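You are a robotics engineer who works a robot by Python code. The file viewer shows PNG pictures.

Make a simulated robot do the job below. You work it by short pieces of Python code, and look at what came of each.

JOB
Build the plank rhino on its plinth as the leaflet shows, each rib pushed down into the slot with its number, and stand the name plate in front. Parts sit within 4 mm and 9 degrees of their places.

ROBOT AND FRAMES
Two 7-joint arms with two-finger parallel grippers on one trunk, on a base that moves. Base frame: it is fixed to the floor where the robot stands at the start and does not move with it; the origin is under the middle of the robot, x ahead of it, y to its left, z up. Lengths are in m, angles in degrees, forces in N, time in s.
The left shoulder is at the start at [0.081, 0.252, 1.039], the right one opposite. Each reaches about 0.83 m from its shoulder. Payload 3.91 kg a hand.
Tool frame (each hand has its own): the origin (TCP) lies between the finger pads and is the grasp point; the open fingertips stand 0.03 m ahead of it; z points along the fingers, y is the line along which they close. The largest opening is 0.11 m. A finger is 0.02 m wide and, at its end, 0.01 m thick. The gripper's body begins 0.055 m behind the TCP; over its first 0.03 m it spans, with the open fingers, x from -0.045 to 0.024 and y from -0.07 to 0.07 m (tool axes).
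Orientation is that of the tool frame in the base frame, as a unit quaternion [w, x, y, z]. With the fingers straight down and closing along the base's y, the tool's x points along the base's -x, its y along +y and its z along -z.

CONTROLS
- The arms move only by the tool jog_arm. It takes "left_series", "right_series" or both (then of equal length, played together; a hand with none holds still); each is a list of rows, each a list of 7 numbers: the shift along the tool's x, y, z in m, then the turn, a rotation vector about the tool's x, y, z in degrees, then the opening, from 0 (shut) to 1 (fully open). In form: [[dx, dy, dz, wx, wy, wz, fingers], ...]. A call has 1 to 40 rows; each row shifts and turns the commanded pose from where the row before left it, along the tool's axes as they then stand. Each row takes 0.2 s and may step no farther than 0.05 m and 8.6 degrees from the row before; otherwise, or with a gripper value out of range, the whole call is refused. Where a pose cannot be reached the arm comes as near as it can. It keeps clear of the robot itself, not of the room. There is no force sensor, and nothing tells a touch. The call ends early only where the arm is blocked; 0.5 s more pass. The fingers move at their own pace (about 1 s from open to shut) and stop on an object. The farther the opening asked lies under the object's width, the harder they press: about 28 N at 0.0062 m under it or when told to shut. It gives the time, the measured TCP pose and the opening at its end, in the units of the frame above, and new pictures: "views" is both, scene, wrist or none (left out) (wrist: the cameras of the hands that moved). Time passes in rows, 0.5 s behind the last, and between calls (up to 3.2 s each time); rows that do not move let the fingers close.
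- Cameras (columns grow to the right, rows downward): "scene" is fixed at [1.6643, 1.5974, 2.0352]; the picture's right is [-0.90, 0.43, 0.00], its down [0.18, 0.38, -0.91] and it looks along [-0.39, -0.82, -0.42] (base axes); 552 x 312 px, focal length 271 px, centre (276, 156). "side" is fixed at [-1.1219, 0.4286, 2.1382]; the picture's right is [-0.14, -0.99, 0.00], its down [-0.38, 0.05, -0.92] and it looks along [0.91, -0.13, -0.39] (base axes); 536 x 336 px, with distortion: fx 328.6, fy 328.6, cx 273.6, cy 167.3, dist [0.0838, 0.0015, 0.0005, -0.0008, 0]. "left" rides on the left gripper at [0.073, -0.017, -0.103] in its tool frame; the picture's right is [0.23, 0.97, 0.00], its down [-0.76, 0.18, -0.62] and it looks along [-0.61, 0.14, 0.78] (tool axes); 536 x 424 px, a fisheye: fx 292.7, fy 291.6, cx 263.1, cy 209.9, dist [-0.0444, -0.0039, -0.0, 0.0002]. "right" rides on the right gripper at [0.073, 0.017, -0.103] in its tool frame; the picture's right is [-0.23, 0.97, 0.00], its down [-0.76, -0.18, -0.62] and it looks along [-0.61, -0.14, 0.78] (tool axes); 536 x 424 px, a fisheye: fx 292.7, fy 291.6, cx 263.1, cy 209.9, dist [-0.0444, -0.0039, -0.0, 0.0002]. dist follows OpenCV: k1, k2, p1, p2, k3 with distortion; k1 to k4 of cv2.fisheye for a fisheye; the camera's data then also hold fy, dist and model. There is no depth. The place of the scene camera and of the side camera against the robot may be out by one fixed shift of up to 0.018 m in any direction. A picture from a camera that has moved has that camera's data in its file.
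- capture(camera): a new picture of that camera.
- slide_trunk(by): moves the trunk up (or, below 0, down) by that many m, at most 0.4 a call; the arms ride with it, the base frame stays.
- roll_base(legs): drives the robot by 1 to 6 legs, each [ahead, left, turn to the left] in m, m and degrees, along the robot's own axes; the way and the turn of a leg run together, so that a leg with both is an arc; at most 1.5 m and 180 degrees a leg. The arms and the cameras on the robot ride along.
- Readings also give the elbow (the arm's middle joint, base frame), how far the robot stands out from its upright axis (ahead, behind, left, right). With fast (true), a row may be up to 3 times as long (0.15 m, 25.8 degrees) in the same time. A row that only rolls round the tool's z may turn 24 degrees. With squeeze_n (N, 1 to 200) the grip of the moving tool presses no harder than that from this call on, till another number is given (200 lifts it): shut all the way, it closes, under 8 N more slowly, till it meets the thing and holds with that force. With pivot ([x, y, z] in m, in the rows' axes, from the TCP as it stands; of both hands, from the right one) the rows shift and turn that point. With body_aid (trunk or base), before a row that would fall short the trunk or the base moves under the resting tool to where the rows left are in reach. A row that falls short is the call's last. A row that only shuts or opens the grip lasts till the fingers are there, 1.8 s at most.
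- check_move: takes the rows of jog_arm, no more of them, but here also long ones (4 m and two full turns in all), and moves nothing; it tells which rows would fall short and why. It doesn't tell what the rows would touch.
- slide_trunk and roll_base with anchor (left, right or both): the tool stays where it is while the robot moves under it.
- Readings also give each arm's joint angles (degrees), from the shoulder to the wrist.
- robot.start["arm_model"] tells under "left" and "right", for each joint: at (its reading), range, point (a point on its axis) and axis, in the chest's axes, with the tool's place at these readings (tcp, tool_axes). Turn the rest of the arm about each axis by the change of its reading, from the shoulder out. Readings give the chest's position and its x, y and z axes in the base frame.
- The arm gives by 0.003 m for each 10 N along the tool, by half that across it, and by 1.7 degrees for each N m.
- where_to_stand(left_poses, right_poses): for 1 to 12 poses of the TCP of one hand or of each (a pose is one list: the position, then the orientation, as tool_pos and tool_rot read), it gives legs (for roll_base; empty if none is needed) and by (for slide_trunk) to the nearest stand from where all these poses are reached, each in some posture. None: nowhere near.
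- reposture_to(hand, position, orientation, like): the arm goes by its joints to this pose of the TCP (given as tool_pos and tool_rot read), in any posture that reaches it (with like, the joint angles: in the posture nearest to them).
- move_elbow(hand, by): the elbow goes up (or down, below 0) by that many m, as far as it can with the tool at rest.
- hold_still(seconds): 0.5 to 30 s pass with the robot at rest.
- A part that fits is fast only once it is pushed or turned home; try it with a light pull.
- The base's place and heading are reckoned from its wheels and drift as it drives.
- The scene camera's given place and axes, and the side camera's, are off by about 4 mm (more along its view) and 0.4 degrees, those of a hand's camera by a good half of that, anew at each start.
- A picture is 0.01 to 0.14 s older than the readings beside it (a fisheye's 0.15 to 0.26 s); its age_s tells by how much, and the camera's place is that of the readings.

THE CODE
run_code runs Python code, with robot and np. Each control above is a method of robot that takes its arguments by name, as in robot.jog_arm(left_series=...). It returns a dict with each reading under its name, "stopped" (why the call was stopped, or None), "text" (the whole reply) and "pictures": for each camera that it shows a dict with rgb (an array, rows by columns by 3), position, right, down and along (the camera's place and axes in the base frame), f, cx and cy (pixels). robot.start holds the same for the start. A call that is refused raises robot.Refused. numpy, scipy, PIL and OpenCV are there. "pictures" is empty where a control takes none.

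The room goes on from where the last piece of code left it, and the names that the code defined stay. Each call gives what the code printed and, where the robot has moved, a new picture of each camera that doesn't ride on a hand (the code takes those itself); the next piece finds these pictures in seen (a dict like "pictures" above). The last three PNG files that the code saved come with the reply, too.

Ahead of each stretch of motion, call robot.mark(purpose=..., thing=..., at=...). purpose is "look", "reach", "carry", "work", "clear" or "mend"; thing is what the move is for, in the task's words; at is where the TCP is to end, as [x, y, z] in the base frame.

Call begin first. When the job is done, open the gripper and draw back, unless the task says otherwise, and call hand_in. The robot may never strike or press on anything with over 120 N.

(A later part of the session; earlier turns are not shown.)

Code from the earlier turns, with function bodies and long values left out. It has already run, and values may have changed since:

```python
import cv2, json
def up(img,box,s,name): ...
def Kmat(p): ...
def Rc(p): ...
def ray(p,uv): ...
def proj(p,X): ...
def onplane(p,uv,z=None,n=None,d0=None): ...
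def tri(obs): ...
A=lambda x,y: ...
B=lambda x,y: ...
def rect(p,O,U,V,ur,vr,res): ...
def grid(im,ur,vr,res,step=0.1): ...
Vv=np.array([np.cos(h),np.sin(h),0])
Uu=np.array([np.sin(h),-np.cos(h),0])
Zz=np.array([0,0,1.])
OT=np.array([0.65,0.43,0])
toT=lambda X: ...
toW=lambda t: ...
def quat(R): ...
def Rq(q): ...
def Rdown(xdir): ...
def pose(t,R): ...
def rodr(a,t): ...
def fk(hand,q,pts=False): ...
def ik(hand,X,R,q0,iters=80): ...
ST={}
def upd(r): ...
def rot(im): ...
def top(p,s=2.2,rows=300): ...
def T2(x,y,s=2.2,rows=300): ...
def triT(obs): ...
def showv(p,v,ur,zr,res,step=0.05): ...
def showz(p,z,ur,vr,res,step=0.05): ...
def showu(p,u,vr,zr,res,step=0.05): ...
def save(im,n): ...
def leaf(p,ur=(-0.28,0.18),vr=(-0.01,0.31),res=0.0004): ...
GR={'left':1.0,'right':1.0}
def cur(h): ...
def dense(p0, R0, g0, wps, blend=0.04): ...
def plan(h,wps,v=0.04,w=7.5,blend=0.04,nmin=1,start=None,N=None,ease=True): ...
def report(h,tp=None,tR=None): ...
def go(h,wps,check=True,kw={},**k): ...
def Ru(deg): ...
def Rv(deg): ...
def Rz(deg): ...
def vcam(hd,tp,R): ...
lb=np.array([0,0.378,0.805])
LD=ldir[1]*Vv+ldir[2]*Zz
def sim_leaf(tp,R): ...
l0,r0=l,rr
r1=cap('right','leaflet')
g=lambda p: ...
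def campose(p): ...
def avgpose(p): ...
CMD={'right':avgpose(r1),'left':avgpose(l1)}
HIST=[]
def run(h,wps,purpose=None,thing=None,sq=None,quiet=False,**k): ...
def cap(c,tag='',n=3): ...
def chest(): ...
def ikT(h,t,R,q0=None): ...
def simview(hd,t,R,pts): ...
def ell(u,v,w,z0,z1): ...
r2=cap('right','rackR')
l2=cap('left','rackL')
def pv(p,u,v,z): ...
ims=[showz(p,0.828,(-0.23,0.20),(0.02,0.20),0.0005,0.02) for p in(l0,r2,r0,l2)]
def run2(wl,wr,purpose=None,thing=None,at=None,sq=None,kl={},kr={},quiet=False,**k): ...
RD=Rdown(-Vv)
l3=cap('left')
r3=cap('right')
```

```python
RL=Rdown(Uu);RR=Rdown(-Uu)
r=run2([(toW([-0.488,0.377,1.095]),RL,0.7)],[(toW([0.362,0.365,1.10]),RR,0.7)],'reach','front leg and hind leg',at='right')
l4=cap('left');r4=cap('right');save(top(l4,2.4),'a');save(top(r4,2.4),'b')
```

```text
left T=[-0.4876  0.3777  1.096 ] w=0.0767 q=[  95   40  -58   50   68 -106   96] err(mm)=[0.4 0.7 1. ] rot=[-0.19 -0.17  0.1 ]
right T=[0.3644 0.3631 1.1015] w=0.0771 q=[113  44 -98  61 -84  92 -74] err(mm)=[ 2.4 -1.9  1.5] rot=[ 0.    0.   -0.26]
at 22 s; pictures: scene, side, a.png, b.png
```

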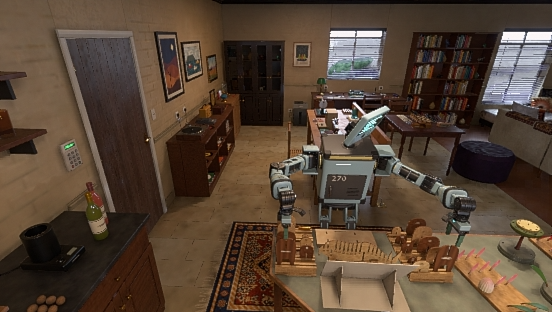

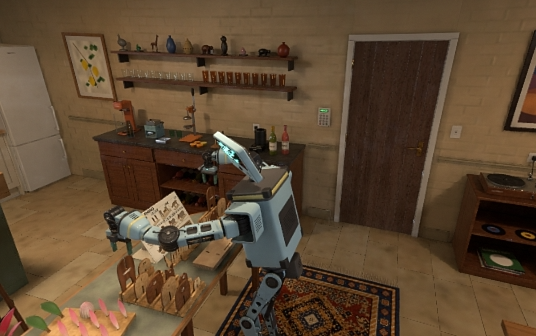

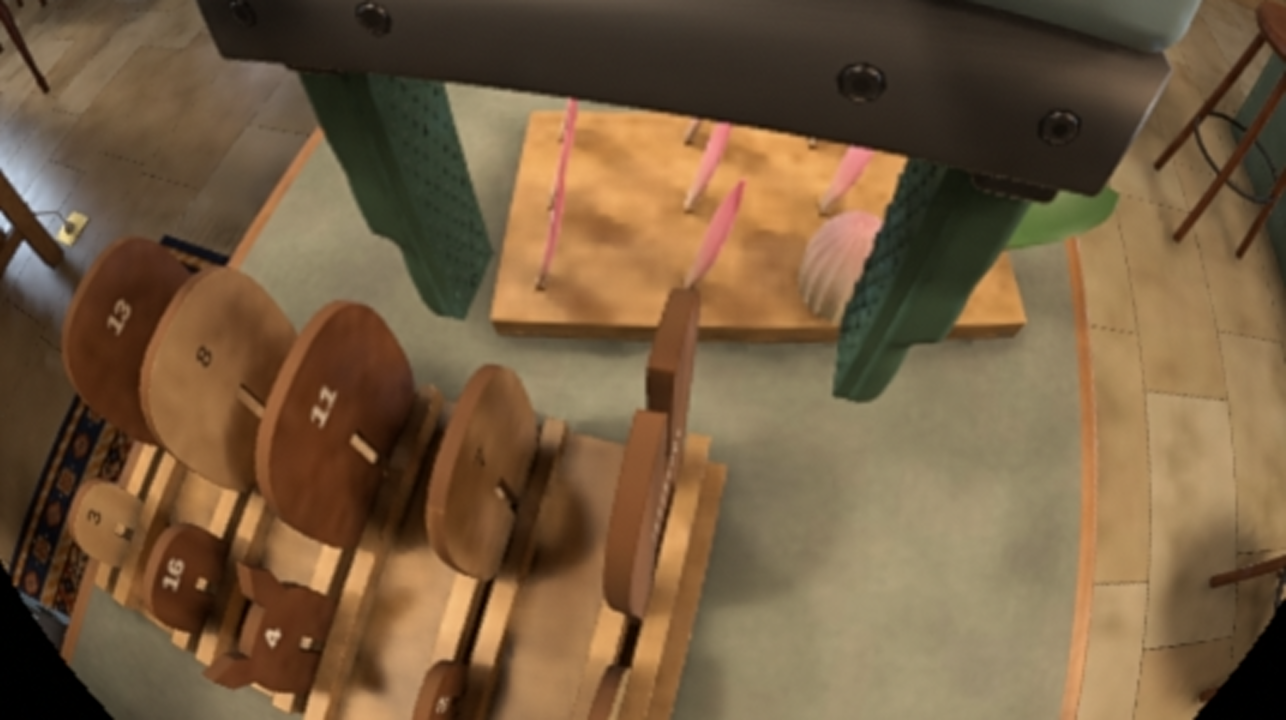

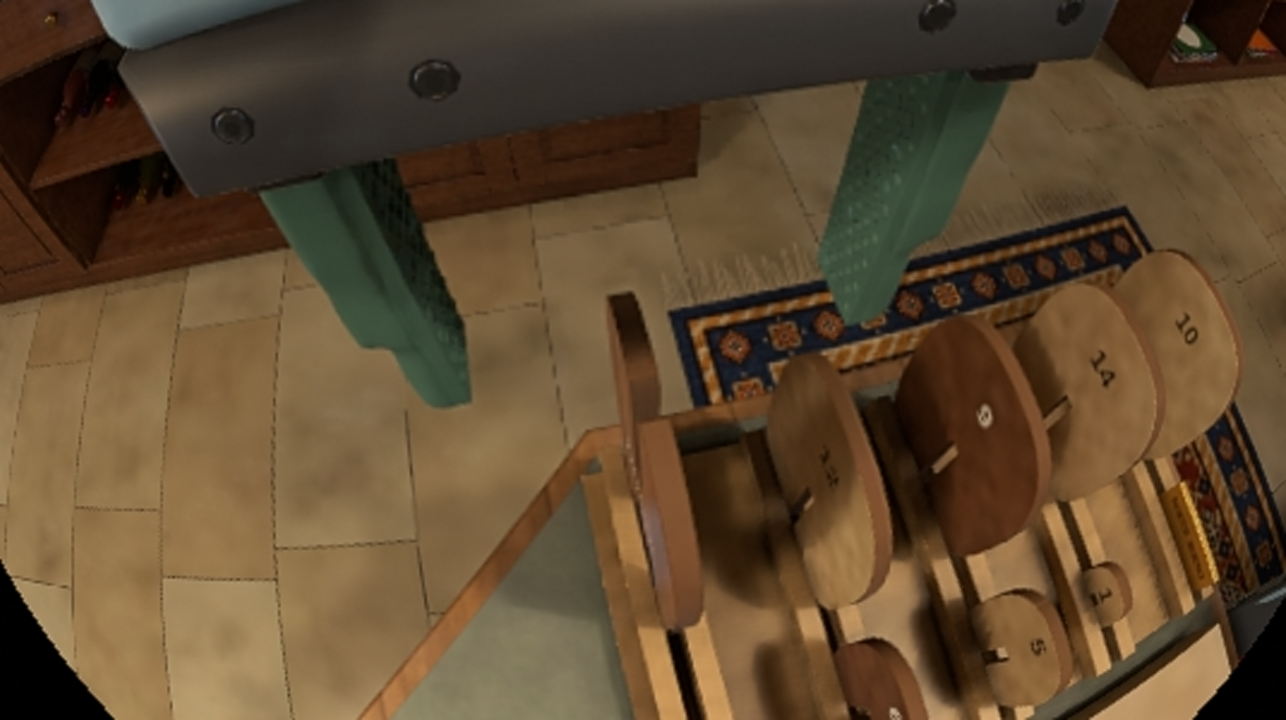

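```python
import copy
VIEWS=[l0,r0,r1,r2,l2,l3,r3,l4,r4]
for p in VIEWS:
    p['raw']={k:np.array(p[k]) for k in('position','right','down','along')}
    p['ap'],p['aR']=avgpose(p)
def gray(p):
    if 'g' not in p: p['g']=cv2.cvtColor(p['rgb'],cv2.COLOR_RGB2GRAY).astype(np.float32)
    return p['g']
def patch(p,X,e1,e2,hs,res):
    a=np.arange(-hs,hs+1)*res;uu,vv=np.meshgrid(a,a)
    Q=X+uu[...,None]*e1+vv[...,None]*e2
    uv=proj(p,Q.reshape(-1,3)).reshape(uu.shape+(2,)).astype(np.float32)
    return cv2.remap(gray(p),uv[...,0],uv[...,1],cv2.INTER_CUBIC),uv
def visible(p,uv):
    u,v=uv[...,0],uv[...,1]
    lim=(205+ (u-60)*0.16) if p['cam']=='left' else (268-(u-70)*0.15)
    return (u>2)&(u<533)&(v>2)&(v<lim)&(np.hypot(u-263,v-210)<285)
def match(X,e1,e2,views,size,search,res,thr=0.85,minsc=0.25):
    n=np.cross(e1,e2);hs=int(size/res);ss=int(search/res);cand=[]
    for p in views:
        d=p['position']-X
        if d@n<=0: continue
        _,uv=patch(p,X,e1,e2,hs,res)
        if not visible(p,uv).all(): continue
        J=np.c_[uv[hs,hs+1]-uv[hs,hs-1],uv[hs+1,hs]-uv[hs-1,hs]]/2
        sv=np.linalg.svd(J)[1]
        if sv[1]<minsc*0.5 or sv[1]/sv[0]<0.25: continue
        cand.append((sv[1],p))
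    if len(cand)<2: return []
    cand.sort(key=lambda c:-c[0]);ref=cand[0][1]
    T0,_=patch(ref,X,e1,e2,hs,res);obs=[(ref,proj(ref,X))]
    for s,p in cand[1:]:
        sg=max(0.8,0.45/s)
        T=cv2.GaussianBlur(T0,(0,0),sg);I=cv2.GaussianBlur(patch(p,X,e1,e2,hs+ss,res)[0],(0,0),max(0.5,0.3/s))
        c=cv2.matchTemplate(I,T,cv2.TM_CCOEFF_NORMED);iy,ix=np.unravel_index(c.argmax(),c.shape)
        if c.max()<thr or min(iy,ix)==0 or max(iy,ix)==2*ss: continue
        z=c[iy-1:iy+2,ix-1:ix+2].astype(float);gx=(z[1,2]-z[1,0])/2;gy=(z[2,1]-z[0,1])/2
        H=np.array([[z[1,2]+z[1,0]-2*z[1,1],(z[2,2]+z[0,0]-z[0,2]-z[2,0])/4],[0,z[2,1]+z[0,1]-2*z[1,1]]]);H[1,0]=H[0,1]
        ev=np.linalg.eigvalsh(-H)
        if ev[0]<=0 or ev[0]/ev[1]<0.12: continue
        dx,dy=-np.linalg.solve(H,[gx,gy])
        if max(abs(dx),abs(dy))>1: continue
        obs.append((p,proj(p,X+(ix+dx-ss)*res*e1+(iy+dy-ss)*res*e2)))
    return obs if len(obs)>1 else []
def seeds(views,O,e1,e2,ur,vr,res,md,nmax=60):
    out=[]
    for p in views:
        if (p['position']-O)@np.cross(e1,e2)<=0: continue
        im=rect(p,O,e1,e2,ur,vr,res);gm=cv2.cvtColor(im,cv2.COLOR_RGB2GRAY)
        c=cv2.goodFeaturesToTrack(gm,nmax,0.03,md/res,blockSize=7)
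        if c is None: continue
        for x,y in c[:,0]:
            X=O+(ur[0]+x*res)*e1+(vr[1]-y*res)*e2
            if visible(p,proj(p,X)) and all(np.linalg.norm(X-Y)>md for Y in out): out.append(X)
    return out
def addplane(name,views,O,e1,e2,ur,vr,res,size,search,sv=None,**k):
    tr=[]
    for X in seeds(sv or views,O,e1,e2,ur,vr,res,size*1.3):
        o=match(X,e1,e2,views,size,search,res,**k)
        if o: tr.append(dict(name=name,X=X,obs=o,e1=e1,e2=e2))
    print(name,len(tr),sum(len(t['obs']) for t in tr));return tr
def planes():
    TR=[]
    TR+=addplane('leaflet',VIEWS,toW(lb),Uu,LD,(-0.24,0.16),(0.0,0.30),0.0007,0.016,0.014,sv=[r0,r1])
    TR+=addplane('plinth',VIEWS,OT+0.829*Zz,Uu,Vv,(-0.11,0.12),(0.05,0.17),0.0007,0.016,0.010)
    TR+=addplane('rug',VIEWS,OT+0.005*Zz,Uu,Vv,(-1.5,1.5),(-1.3,0.0),0.003,0.05,0.03)
    TR+=addplane('floor',VIEWS,OT,Uu,Vv,(0.4,1.6),(-0.2,1.5),0.003,0.06,0.03,thr=0.88)
    TR+=addplane('board',VIEWS,OT+0.815*Zz,Uu,Vv,(-0.85,-0.58),(0.2,0.6),0.001,0.015,0.008,thr=0.9)
    e=Rz(-3.6)@Uu
    TR+=addplane('spine',VIEWS,toW([-0.089,0.2848,0]),e,Zz,(-0.17,0.24),(0.83,0.90),0.0006,0.012,0.006)
    return TR
TR=planes()
RIB0={13:(-0.487,0.047),8:(-0.487,0.129),11:(-0.487,0.211),7:(-0.487,0.293),'H':(-0.488,0.377),3:(-0.37,0.047),16:(-0.37,0.129),4:(-0.37,0.211),2:(-0.37,0.293),15:(-0.37,0.377),
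      10:(0.36,0.04),14:(0.36,0.12),9:(0.36,0.20),12:(0.36,0.28),'F':(0.362,0.365),1:(0.24,0.12),5:(0.24,0.2),6:(0.24,0.28)}
ims=[np.hstack([showv(p,v,(-0.57,-0.31),(0.82,0.99),0.0008,0.02) for p in(l0,l2,l3,l4)]) for v in(0.047,0.129,0.211,0.293)]
save(np.vstack(ims),'a')
ims=[np.hstack([showv(p,v,(0.18,0.44),(0.82,0.99),0.0008,0.02) for p in(r0,r2,r3,r4)]) for v in(0.04,0.12,0.20,0.28)]
save(np.vstack(ims),'b')
```

```text
leaflet 24 50
plinth 2 4
rug 9 18
floor 28 61
board 16 37
spine 2 4
at 22 s; pictures: a.png, b.png
```

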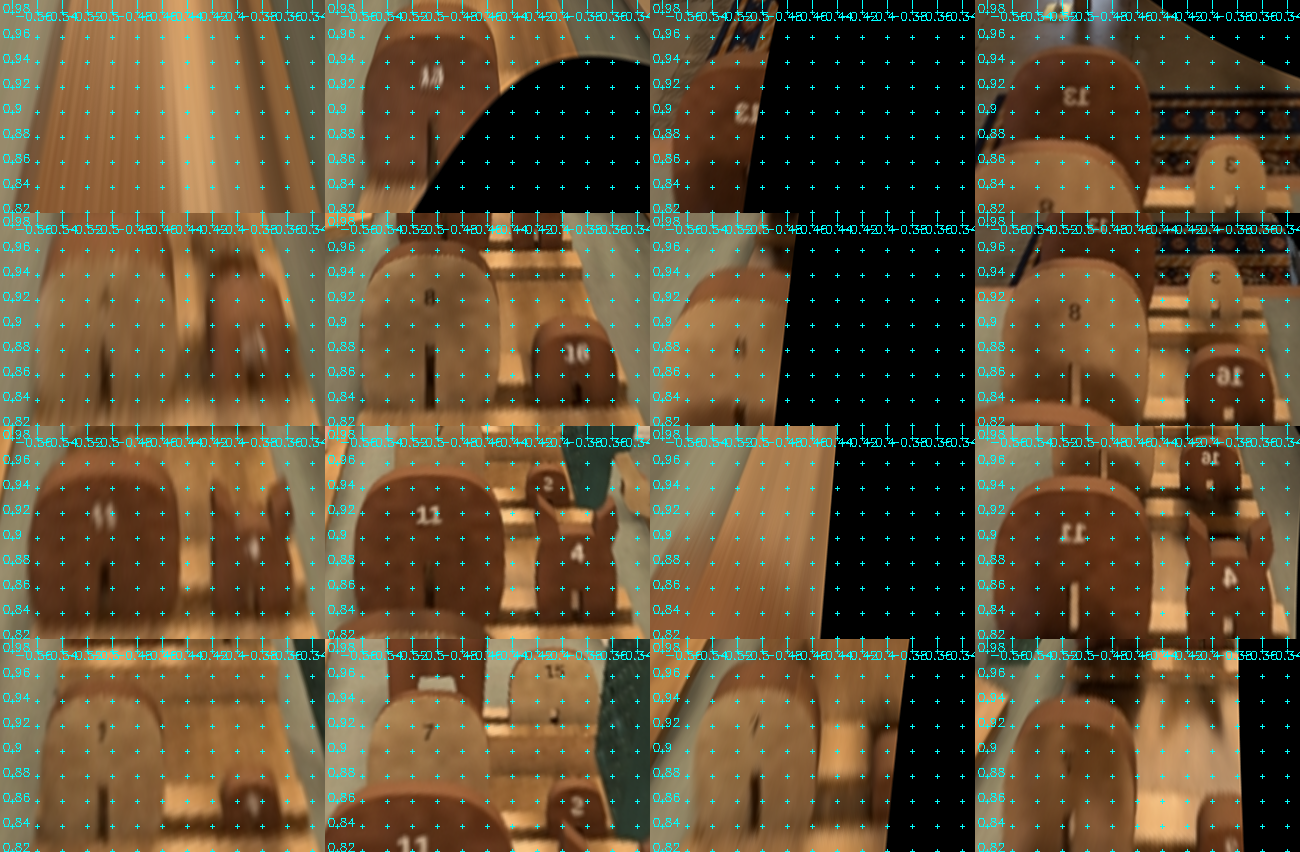

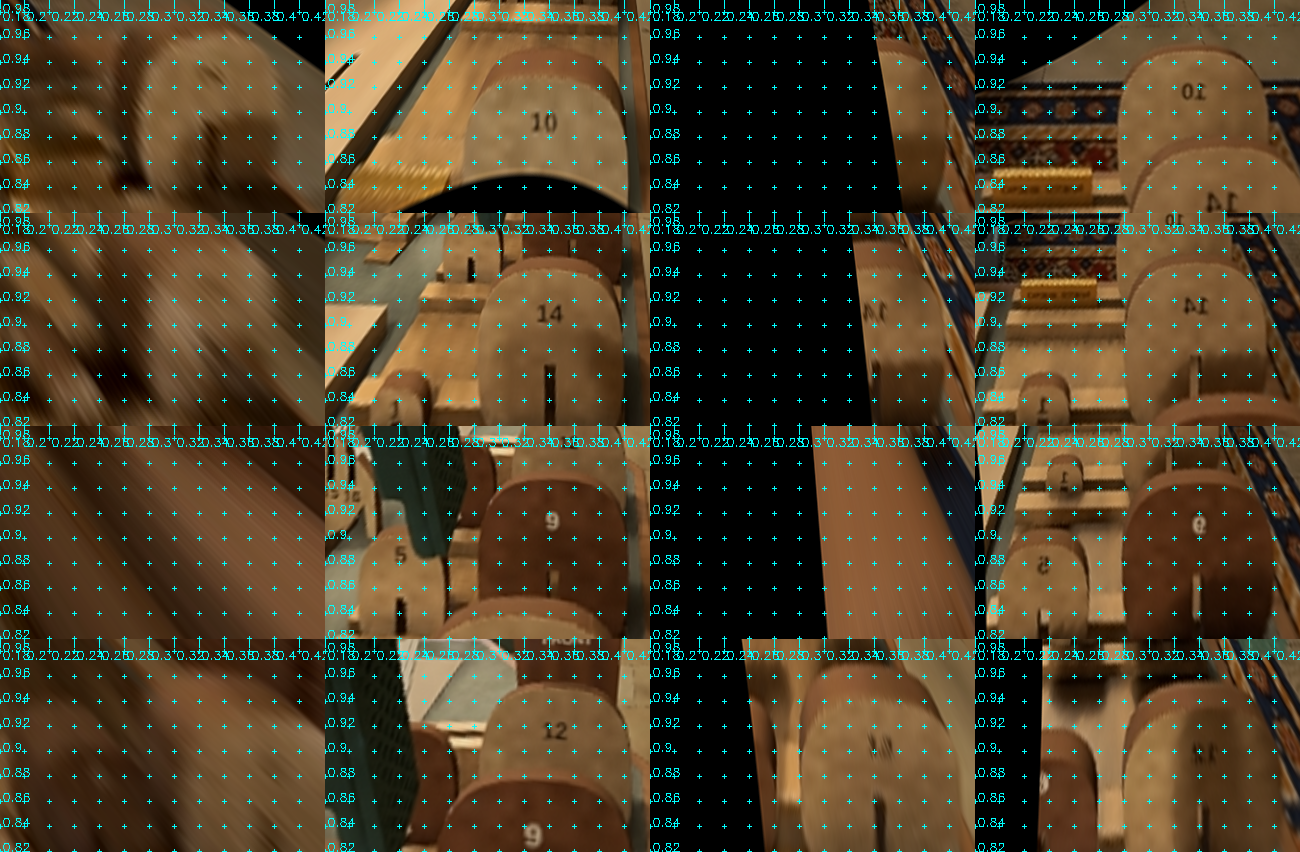

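```python
from scipy.sparse import lil_matrix
def Mnom(hd):
    s=1 if hd=='right' else -1
    M=np.array([[-0.2272*s,0.9738,0],[-0.7612,-0.1776*s,-0.6237],[-0.6073,-0.1417*s,0.7817]]);U_,_,V_=np.linalg.svd(M);return U_@V_
MN={h:Mnom(h) for h in('left','right')};TN={'left':np.array([0.073,-0.017,-0.103]),'right':np.array([0.073,0.017,-0.103])}
MOUNT={'left':np.zeros(6),'right':np.zeros(6)}
def rv(w): return cv2.Rodrigues(np.array(w,float))[0]
def setcam(p,dv=None,mount=None):
    h=p['cam'];m=MOUNT[h] if mount is None else mount
    dv=p.get('dv',np.zeros(6)) if dv is None else dv
    R=rv(dv[3:])@p['aR'];t=p['ap']+dv[:3]
    p['position']=t+R@(TN[h]+m[:3]);M=MN[h]@rv(m[3:]).T@R.T;p['right'],p['down'],p['along']=M
    p['P'],p['R']=t,R
def BA(views,TR,sp=0.0006,sr=0.08,fixmount=False,verbose=True,sig=0.3):
    vi={id(p):i for i,p in enumerate(views)};nv=len(views)
    TR=[t for t in TR if sum(id(p) in vi for p,_ in t['obs'])>1]
    per=[[] for _ in views]
    for j,t in enumerate(TR):
        for p,uv in t['obs']:
            if id(p) in vi: per[vi[id(p)]].append((j,uv[0],uv[1]))
    per=[np.array(a).reshape(-1,3) for a in per]
    x=np.r_[MOUNT['left'],MOUNT['right'],np.concatenate([p.get('dv',np.zeros(6)) for p in views]),np.concatenate([t['X'] for t in TR])]
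    x0=x.copy();o=12+6*nv
    pw=np.r_[np.tile([1/0.002]*3+[1/np.radians(0.3)]*3,2)*(1e3 if fixmount else 1),np.tile([1/sp]*3+[1/np.radians(sr)]*3,nv),np.concatenate([[20,20,1/0.003 if t['name']=='floor' else 20] for t in TR])]
    xp=x0.copy();xp[12:o]=0
    if not fixmount: xp[:12]=0
    for j,t in enumerate(TR):
        if t['name']=='floor': xp[o+3*j+2]=0
    def vres(i,x,dX=0):
        p=views[i];setcam(p,x[12+6*i:18+6*i],x[0:6] if p['cam']=='left' else x[6:12])
        a=per[i];X=x[o:].reshape(-1,3)[a[:,0].astype(int)]+dX
        return (proj(p,X).reshape(-1,2)-a[:,1:])
    for it in range(14):
        H=np.diag(pw**2);g=pw**2*(x-xp);allr=[]
        for i,p in enumerate(views):
            if not len(per[i]): allr.append(np.zeros((0,2)));continue
            r=vres(i,x);allr.append(r);mo=0 if p['cam']=='left' else 6
            cols=list(range(mo,mo+6))+list(range(12+6*i,18+6*i));Jc=[]
            for c in cols:
                y=x.copy();y[c]+=1e-6;Jc.append((vres(i,y)-r)/1e-6)
            for k in range(3): Jc.append((vres(i,x,np.eye(3)[k]*1e-6)-r)/1e-6)
            Jc=np.stack(Jc,-1);sc=max(0.5,4/(it+1))
            wt=1/(1+(r**2).sum(1)/sc**2)/sig**2
            for m,j in enumerate(per[i][:,0].astype(int)):
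                cc=cols+[o+3*j,o+3*j+1,o+3*j+2];H[np.ix_(cc,cc)]+=wt[m]*Jc[m].T@Jc[m];g[cc]+=wt[m]*Jc[m].T@r[m]
        x=x-np.linalg.solve(H,g)
    MOUNT['left']=x[:6].copy();MOUNT['right']=x[6:12].copy()
    for i,p in enumerate(views): p['dv']=x[12+6*i:18+6*i].copy();setcam(p)
    for j,t in enumerate(TR): t['X']=x[o+3*j:o+3*j+3].copy()
    if verbose:
        sd=np.sqrt(np.diag(np.linalg.inv(H)))[:12];f=np.array([1e3]*3+[57.3]*3)
        for k,h in enumerate(('left','right')): print(h,(MOUNT[h]*f).round(2),'+-',(sd[6*k:6*k+6]*f).round(2))
        for i,p in enumerate(views):
            if verbose is True or i>=len(views)-verbose: print(i,p['cam'],len(per[i]),'med',np.median(np.hypot(*allr[i].T)).round(2) if len(per[i]) else '',(p['dv']*f).round(2))
def mk(name,t,e1,e2,size,search,res=0.0006,views=None,**k):
    X=toW(t);o=match(X,e1,e2,views or VIEWS,size,search,res,**k)
    return [dict(name=name,X=X,obs=o,e1=e1,e2=e2)] if o else []
def manual():
    T=[]
    for i,t in enumerate([(-0.089,0.146),(-0.09,0.075),(0.095,0.144),(0.094,0.072)]): T+=mk('mort%d'%i,[t[0],t[1],0.829],Uu,Vv,0.016,0.009,thr=0.75)
    T+=mk('plcorner',[-0.204,0.181,0.829],Uu,Vv,0.008,0.009,thr=0.8)+mk('plcorner',[0.168,0.176,0.829],Uu,Vv,0.008,0.009,thr=0.8)
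    T+=mk('HIND',[-0.4877,0.3746,0.947],Uu,Zz,0.026,0.008,thr=0.6)+mk('FRONT',[0.3628,0.3617,0.943],Uu,Zz,0.026,0.012,thr=0.6)
    T+=mk('n15',[-0.369,0.374,0.907],Uu,Zz,0.012,0.008,thr=0.6)+mk('n7',[-0.487,0.293,0.915],Uu,Zz,0.011,0.008,thr=0.6)+mk('n11',[-0.487,0.211,0.918],Uu,Zz,0.012,0.008,thr=0.6)
    T+=mk('n12',[0.364,0.28,0.915],Uu,Zz,0.012,0.008,thr=0.6)
    T+=mk('slotF',[-0.0889,0.2848,0.8835],Rz(-3.6)@Uu,Zz,0.012,0.006,thr=0.7)+mk('slotH',[0.0926,0.2733,0.8783],Rz(-3.6)@Uu,Zz,0.012,0.006,thr=0.7)
    print([(t['name'],len(t['obs'])) for t in T]);return T
TR+=manual()
BA(VIEWS,TR)
TR=planes()+manual()
BA(VIEWS,TR)
for t in TR:
    if t['name'] not in('leaflet','rug','floor','board'): print(t['name'],toT(t['X']),[np.round(proj(p,t['X'])-uv,1).tolist() for p,uv in t['obs']])
```

```text
[('mort2', 2), ('plcorner', 2), ('plcorner', 2), ('HIND', 2), ('n15', 3), ('n7', 2)]
left [ 1.24  0.   -2.16  0.05  0.02 -0.17] +- [1.19 1.33 1.41 0.14 0.15 0.11]
right [-1.51  1.19 -0.77 -0.2  -0.17 -0.27] +- [1.19 1.28 1.05 0.07 0.08 0.08]
0 left 15 med 0.16 [ 0.19  0.11 -0.62 -0.    0.02 -0.05]
1 right 37 med 0.09 [-0.28  0.44 -0.09  0.01  0.01  0.04]
2 right 20 med 0.03 [ 0.41 -0.57  0.04 -0.02 -0.01 -0.05]
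3 right 27 med 0.22 [-0.06  0.03  0.06  0.01  0.01 -0.  ]
4 left 10 med 0.1 [-0.61 -0.14  0.32 -0.01 -0.    0.08]
5 left 10 med 0.18 [ 0.39 -0.14  0.16 -0.01 -0.04 -0.03]
6 right 22 med 0.06 [-0.13 -0.06  0.22  0.02 -0.03 -0.05]
7 left 11 med 0.13 [-0.2   0.13  0.2   0.02  0.04 -0.  ]
8 right 35 med 0.14 [ 0.26  0.12 -0.38  0.03  0.01  0.06]
leaflet 31 68
plinth 2 4
rug 7 14
floor 26 57
board 17 39
spine 0 0
[('mort2', 2), ('plcorner', 2), ('HIND', 2), ('n15', 3), ('n7', 2)]
left [ 1.69  0.05 -3.4   0.07  0.   -0.18] +- [1.21 1.37 1.35 0.14 0.15 0.11]
right [-1.69  0.99 -0.32 -0.22 -0.19 -0.27] +- [1.19 1.4  1.06 0.08 0.08 0.08]
0 left 17 med 0.19 [ 0.24  0.07 -0.85 -0.03  0.05 -0.07]
1 right 45 med 0.08 [-0.26  0.45 -0.22  0.    0.    0.04]
2 right 22 med 0.04 [ 0.29 -0.63  0.02 -0.03 -0.01 -0.05]
3 right 22 med 0.21 [ 0.06  0.05  0.16  0.01  0.   -0.  ]
4 left 14 med 0.09 [-0.58 -0.13  0.41 -0.02 -0.04  0.11]
5 left 11 med 0.16 [ 0.07 -0.24  0.23  0.    0.01 -0.01]
6 right 19 med 0.09 [-0.1  -0.07  0.2   0.02 -0.03 -0.06]
7 left 12 med 0.13 [-0.01  0.3   0.4   0.03  0.02 -0.03]
8 right 31 med 0.14 [ 0.27  0.17 -0.39  0.05 -0.    0.06]
plinth [0.0969 0.1553 0.8346] [[0.0, -0.1], [-0.0, 0.1]]
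plinth [0.1028 0.1291 0.8346] [[-0.0, 0.0], [0.0, -0.0]]
mort2 [0.0927 0.1449 0.8346] [[0.0, -0.0], [-0.0, 0.0]]
plcorner [-0.2063  0.1782  0.8345] [[-0.2, -0.1], [0.2, 0.2]]
HIND [-0.4884  0.3751  0.9463] [[-0.0, 0.0], [-0.0, -0.0]]
n15 [-0.3686  0.3758  0.9068] [[0.1, 0.0], [-0.1, -0.2], [0.2, 0.1]]
n7 [-0.487   0.2914  0.9172] [[0.1, 0.0], [-0.2, -0.0]]
at 22 s; pictures: none, as the robot has not moved
```

```python
def blob(p,t,e1,e2,hw,hh,res=0.0003,dark=True):
    X=toW(t)
    for it in range(3):
        a=np.arange(-hw,hw+1e-9,res);b=np.arange(-hh,hh+1e-9,res);uu,vv=np.meshgrid(a,b)
        uv=proj(p,(X+uu[...,None]*e1+vv[...,None]*e2).reshape(-1,3)).reshape(uu.shape+(2,)).astype(np.float32)
        I=cv2.remap(gray(p),uv[...,0],uv[...,1],cv2.INTER_CUBIC)
        if not dark: I=-I
        bg=np.median(np.r_[I[0],I[-1],I[:,0],I[:,-1]]);lo=np.percentile(I,4)
        W=np.clip(((bg-I)/(bg-lo)-0.3)/0.4,0,1)
        X=X+(W*uu).sum()/W.sum()*e1+(W*vv).sum()/W.sum()*e2
    return X,W.sum()*res*res
MT=[]
for nm,t,vs in(('FB',[-0.092,0.146],[l0,r2,l2]),('FF',[-0.093,0.075],[l0]),('HB',[0.0927,0.145],[l0,r2,r0]),('HF',[0.092,0.073],[l0,r2])):
    ob=[]
    for p in vs:
        X,a=blob(p,t+[0.834],Uu,Vv,0.009,0.017);print(nm,p['cam'],toT(X),round(a*1e6));ob.append((p,proj(p,X)))
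    if len(ob)>1: MT.append(dict(name='mort'+nm,X=toW(t+[0.834]),obs=ob,e1=Uu,e2=Vv))
TR=[t for t in TR if t['name'] not in('plinth','mort2')]+MT
BA(VIEWS,TR)
for t in MT: print(t['name'],toT(t['X']),[np.round(proj(p,t['X'])-uv,1).tolist() for p,uv in t['obs']])
def fine(im,ur,vr,res,step=0.01,lab=2):
    im=im.copy()
    for i in range(int(np.ceil(ur[0]/step-1e-9)),int(ur[1]/step)+1):
        x=int(round((i*step-ur[0])/res))
        if i%lab==0: cv2.putText(im,'%d'%round(i*step*1000),(x-12,10),0,0.36,(0,255,255),1)
        for j in range(int(np.ceil(vr[0]/step-1e-9)),int(vr[1]/step)+1):
            y=int(round((vr[1]-j*step)/res))
            if 0<=x<im.shape[1] and 0<=y<im.shape[0]:
                if i%lab==0 and j%lab==0: cv2.drawMarker(im,(x,y),(0,255,255),0,4)
                else: im[y,x]=(0,255,255)
    for j in range(int(np.ceil(vr[0]/step-1e-9)),int(vr[1]/step)+1):
        if j%lab==0: cv2.putText(im,'%d'%round(j*step*1000),(1,int(round((vr[1]-j*step)/res))+4),0,0.36,(0,255,255),1)
    return im
def br(im,g=0.75): return (255*(im/255.)**g).astype(np.uint8)
def sv(p,v,ur,zr,res,yaw=0,u0=0,**k): 
    e=Rz(yaw)@Uu;return fine(br(rect(p,OT+v*Vv+u0*Uu-u0*e,e,Zz,ur,zr,res)),ur,zr,res,**k)
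def sz(p,z,ur,vr,res,**k): return fine(br(rect(p,OT+z*Zz,Uu,Vv,ur,vr,res)),ur,vr,res,**k)
def su(p,u,vr,zr,res,yaw=0,v0=0,**k):
    e=Rz(yaw)@Vv;return fine(br(rect(p,OT+u*Uu+v0*Vv-v0*e,e,Zz,vr,zr,res)),vr,zr,res,**k)
save(np.hstack([sv(p,0.375,(-0.55,-0.425),(0.84,1.05),0.0003) for p in(l0,l3)]+[sv(p,0.3615,(0.30,0.425),(0.84,1.05),0.0003) for p in(r3,)]),'a')
save(np.vstack([sz(l4,1.032,(-0.55,-0.42),(0.355,0.40),0.00015,step=0.005),sz(r4,1.037,(0.30,0.43),(0.34,0.385),0.00015,step=0.005)]),'b')
```

```text
FB left [-0.0898  0.1443  0.834 ] 168
FB right [-0.0933  0.1455  0.834 ] 187
FB left [-0.0904  0.1455  0.834 ] 183
FF left [-0.091   0.0732  0.834 ] 182
HB left [0.094  0.1434 0.834 ] 200
HB right [0.0917 0.1434 0.834 ] 185
HB right [0.0926 0.1431 0.834 ] 169
HF left [0.0929 0.0712 0.834 ] 201
HF right [0.0911 0.0711 0.834 ] 191
left [ 1.76  0.07 -3.24  0.06  0.   -0.16] +- [1.17 1.32 1.28 0.13 0.15 0.1 ]
right [-1.59  0.63 -0.29 -0.23 -0.19 -0.28] +- [1.19 1.23 1.03 0.07 0.08 0.08]
0 left 20 med 0.17 [ 0.23  0.07 -0.91 -0.02  0.04 -0.07]
1 right 43 med 0.08 [-0.22  0.43 -0.17  0.01  0.    0.04]
2 right 22 med 0.04 [ 0.33 -0.61 -0.02 -0.03 -0.01 -0.05]
3 right 22 med 0.21 [0.02 0.06 0.16 0.01 0.   0.  ]
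4 left 15 med 0.1 [-0.6  -0.16  0.44 -0.03 -0.04  0.11]
5 left 11 med 0.16 [ 0.08 -0.22  0.24  0.    0.01 -0.01]
6 right 19 med 0.1 [-0.09 -0.06  0.16  0.03 -0.03 -0.06]
7 left 12 med 0.13 [-0.02  0.32  0.4   0.04  0.02 -0.04]
8 right 31 med 0.14 [ 0.25  0.18 -0.35  0.05  0.    0.06]
mortFB [-0.0914  0.1446  0.8351] [[0.2, 0.2], [0.0, -0.1], [-0.2, -0.1]]
mortHB [0.0927 0.143  0.8347] [[0.1, -0.0], [-0.0, 0.1], [-0.0, -0.1]]
mortHF [0.0919 0.0709 0.8346] [[0.0, -0.1], [-0.0, 0.1]]
at 22 s; pictures: a.png, b.png
```

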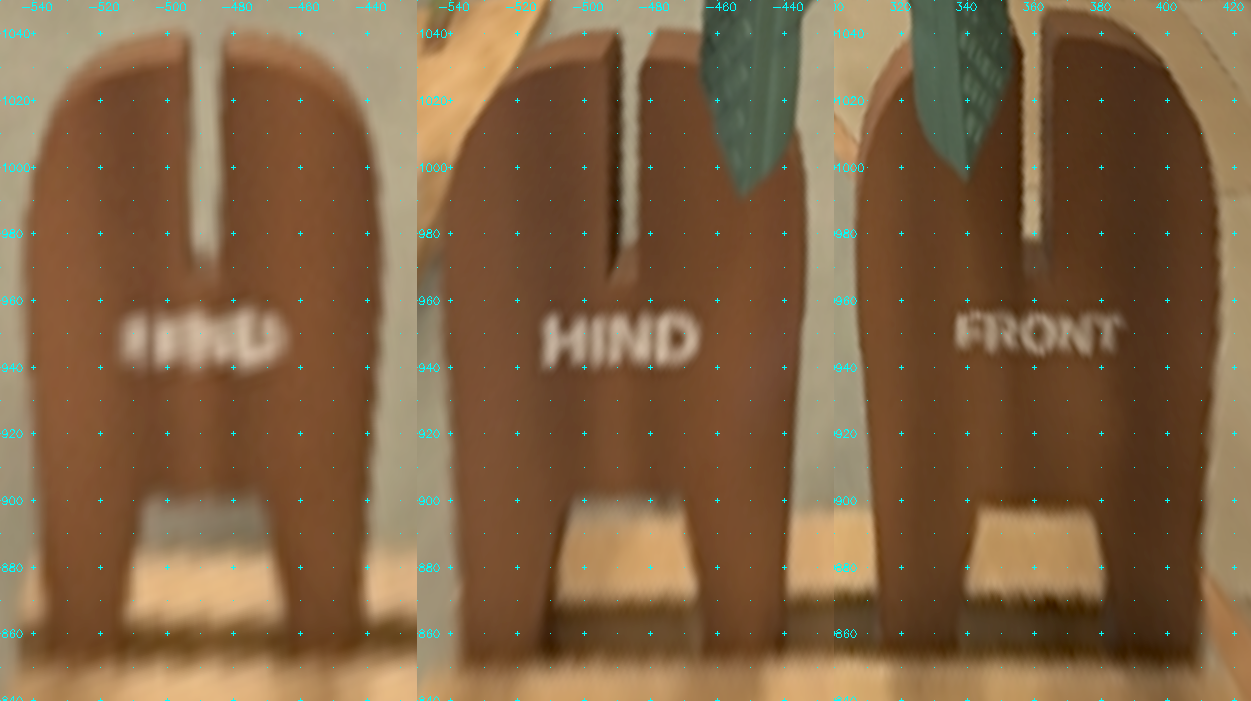

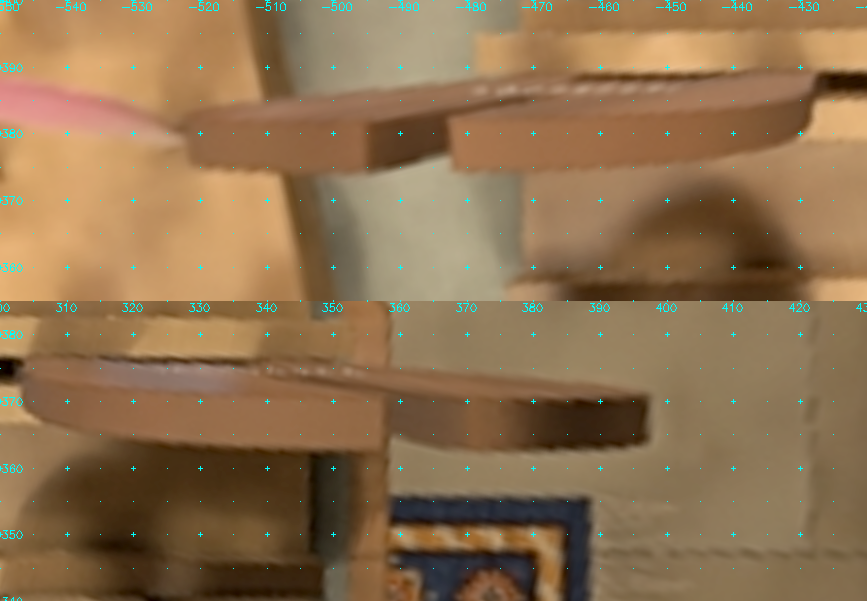

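```python
def st(p,ax,val,ar,brg,res,**k):
    R=p['R'];P0=p['P']
    if ax=='y': im=rect(p,P0+val*R[:,1],R[:,0],-R[:,2],ar,(-brg[1],-brg[0]),res)
    if ax=='x': im=rect(p,P0+val*R[:,0],R[:,1],-R[:,2],ar,(-brg[1],-brg[0]),res)
    return fine(br(im,0.55),ar,(-brg[1],-brg[0]),res,**k)
a=[st(l3,'y',0.055,(-0.025,0.025),(-0.05,0.04),0.00015,step=0.005),st(l3,'y',-0.055,(-0.025,0.025),(-0.05,0.04),0.00015,step=0.005),st(r3,'y',0.055,(-0.025,0.025),(-0.05,0.04),0.00015,step=0.005),st(r3,'y',-0.055,(-0.025,0.025),(-0.05,0.04),0.00015,step=0.005)]
save(np.hstack(a),'a')
save(np.vstack([st(p,'x',0.009,(-0.08,0.08),(-0.05,0.04),0.00015,step=0.005) for p in(l4,r4)]),'b')
```

```text
at 22 s; pictures: a.png, b.png
```

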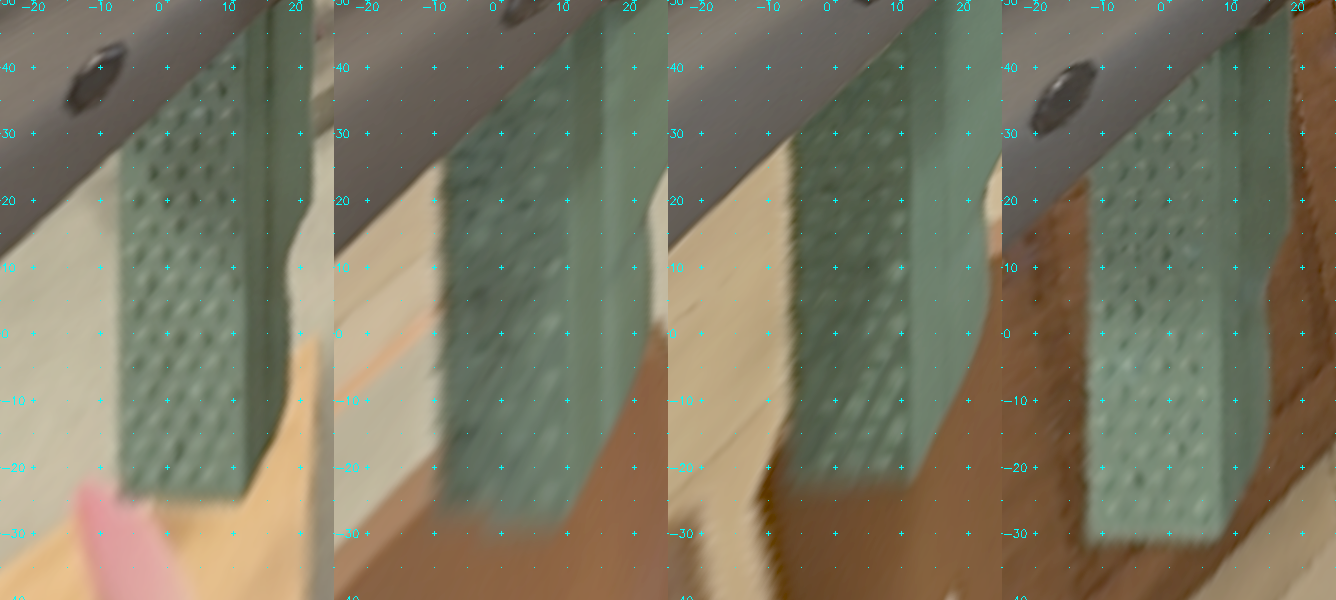

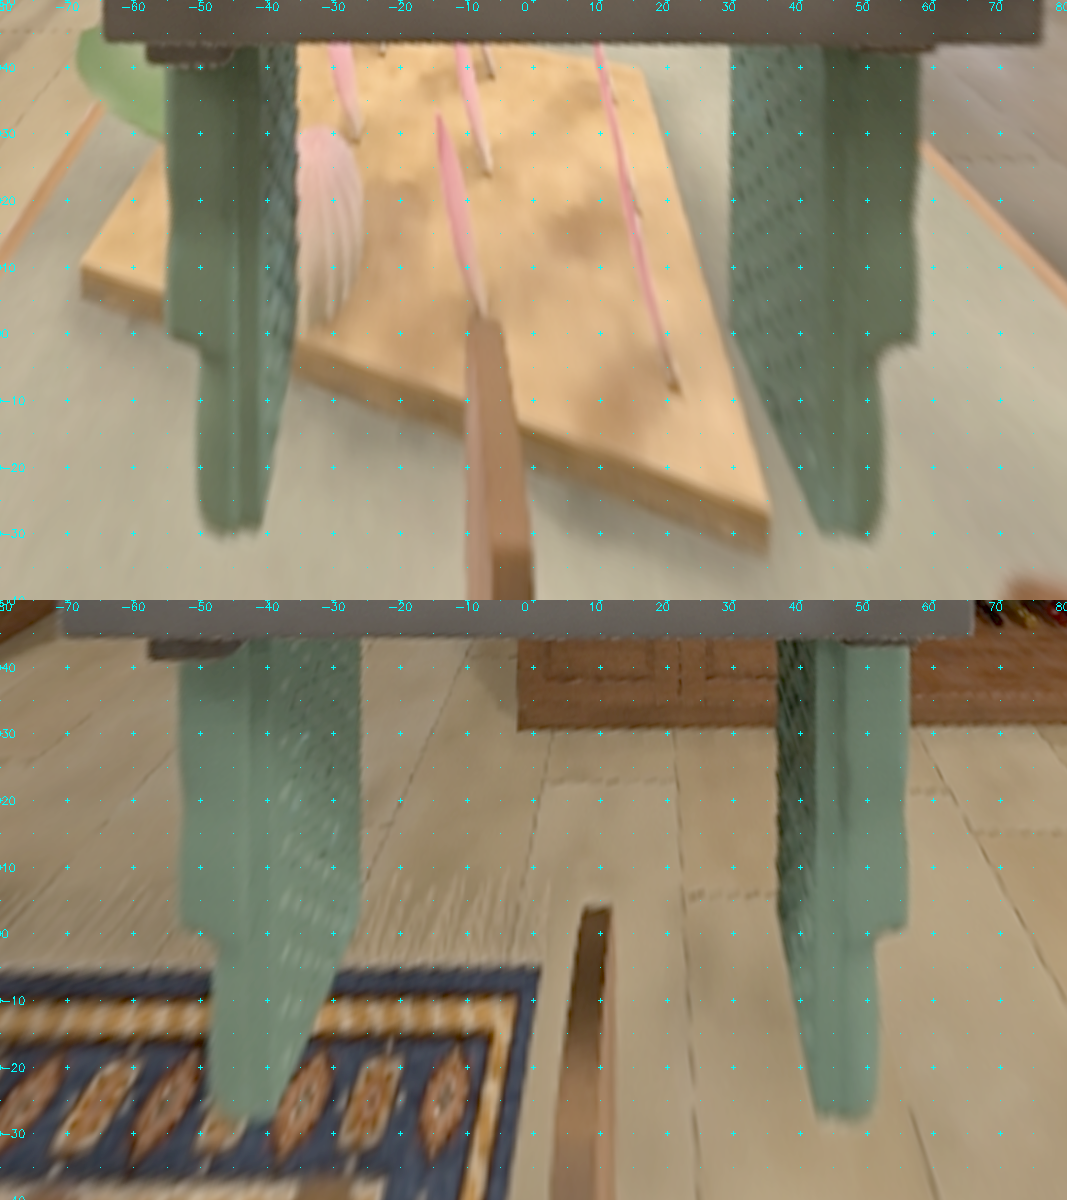

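```python
def crop(p,c,hw,s,pts=None,g=0.55):
    x0,y0=int(round(c[0]))-hw,int(round(c[1]))-hw
    M=np.array([[s,0,-x0*s],[0,s,-y0*s]],float)
    im=br(cv2.warpAffine(p['rgb'],M,(2*hw*s,2*hw*s),flags=cv2.INTER_CUBIC),g)
    for x in range(x0,x0+2*hw):
        if x%10==0: cv2.putText(im,str(x),((x-x0)*s-10,10),0,0.36,(0,255,255),1)
        for y in range(y0,y0+2*hw):
            if x%5==0 and y%5==0: im[(y-y0)*s,(x-x0)*s]=(0,255,255)
            if x%10==0 and y%10==0: cv2.drawMarker(im,((x-x0)*s,(y-y0)*s),(0,255,255),0,4)
    for y in range(y0,y0+2*hw):
        if y%10==0: cv2.putText(im,str(y),(0,(y-y0)*s+4),0,0.36,(0,255,255),1)
    if pts is not None:
        for q in np.array(pts).reshape(-1,2): cv2.circle(im,(int(round((q[0]-x0)*s)),int(round((q[1]-y0)*s))),2,(255,0,0),-1)
    return im
rows=[]
for ps in((l2,l3),(l4,r4),(r2,r3)):
    row=[]
    for p in ps:
        for sy in(1,-1):
            q=proj(p,[p['P']+p['R']@np.array([sx*0.01,sy*p['w']/2,0.03]) for sx in(1,-1)])
            row.append(crop(p,q.mean(0),22,8,q))
    rows.append(np.hstack(row))
save(np.vstack(rows),'a')
```

```text
at 22 s; pictures: a.png
```

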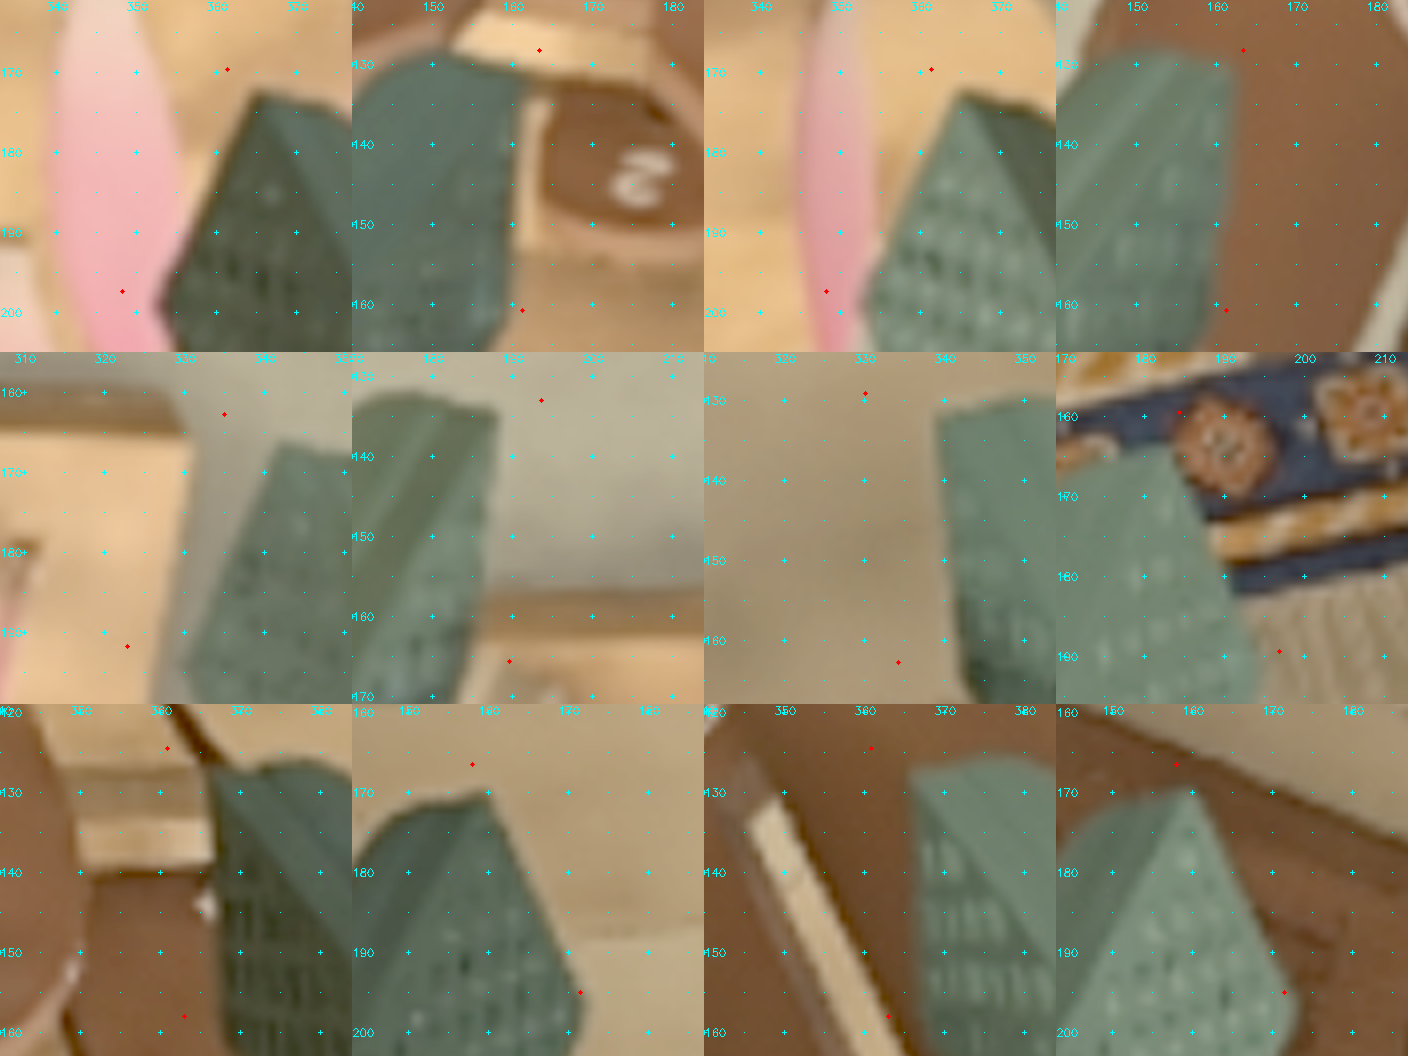

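```python
l4b=cap('left');r4b=cap('right')
def flow(a,b,rows=200):
    ga,gb=[cv2.cvtColor(p['rgb'],cv2.COLOR_RGB2GRAY) for p in(a,b)]
    pts=cv2.goodFeaturesToTrack(ga[:rows],100,0.03,8);q,s_,e=cv2.calcOpticalFlowPyrLK(ga,gb,pts,None)
    return pts[:,0],(q-pts)[:,0]
for a,b in((l4,l4b),(r4,r4b)):
    print(np.median(flow(a,b)[1],axis=0),a['age_s'],b['age_s'],a['raw']['position'],b['position'])
row=[]
for p,pp in((l4,l4b),(r4,r4b)):
    for sy in(1,-1):
        q=proj(p,[p['P']+p['R']@np.array([sx*0.01,sy*p['w']/2,0.03]) for sx in(1,-1)])
        row.append(crop(pp,q.mean(0),22,8,q))
save(np.hstack(row),'a')
```

```text
[-0.0062 -0.0018] 0.24 0.24 [0.4743 0.9769 1.2001] [0.4743 0.9769 1.2001]
[ 0.0014 -0.0051] 0.19 0.19 [1.0865 0.6245 1.2037] [1.0865 0.6245 1.2037]
at 22 s; pictures: a.png
```

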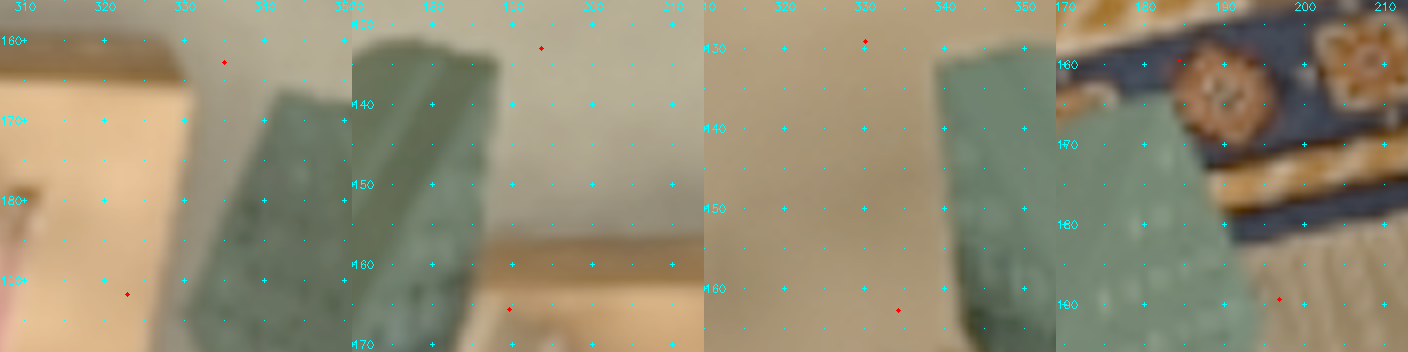

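```python
r=upd(robot.hold_still(seconds=0.5));print(r['t']);report('left',*CMD['left']);report('right',*CMD['right'])
l4b=cap('left');r4b=cap('right')
for a,b in((l4,l4b),(r4,r4b)):
    print(np.median(flow(a,b)[1],axis=0),a['age_s'],b['age_s'],a['raw']['position'],b['position'])
row=[]
for p,pp in((l4,l4b),(r4,r4b)):
    for sy in(1,-1):
        q=proj(p,[p['P']+p['R']@np.array([sx*0.01,sy*p['w']/2,0.03]) for sx in(1,-1)])
        row.append(crop(pp,q.mean(0),22,8,q))
save(np.hstack(row),'a')
```

```text
23.0
left T=[-0.4876  0.3776  1.0959] w=0.0767 q=[  95   40  -58   50   68 -106   96] err(mm)=[0.4 0.6 0.9] rot=[-0.19 -0.17  0.1 ]
right T=[0.3644 0.363  1.1015] w=0.0771 q=[113  44 -98  61 -84  92 -74] err(mm)=[ 2.4 -2.   1.5] rot=[-0.11 -0.03 -0.15]
[0.132  0.1152] 0.24 0.249 [0.4743 0.9769 1.2001] [0.4742 0.9768 1.2   ]
[-0.1352 -0.1043] 0.19 0.165 [1.0865 0.6245 1.2037] [1.0864 0.6244 1.2037]
at 23 s; pictures: scene, side, a.png
```

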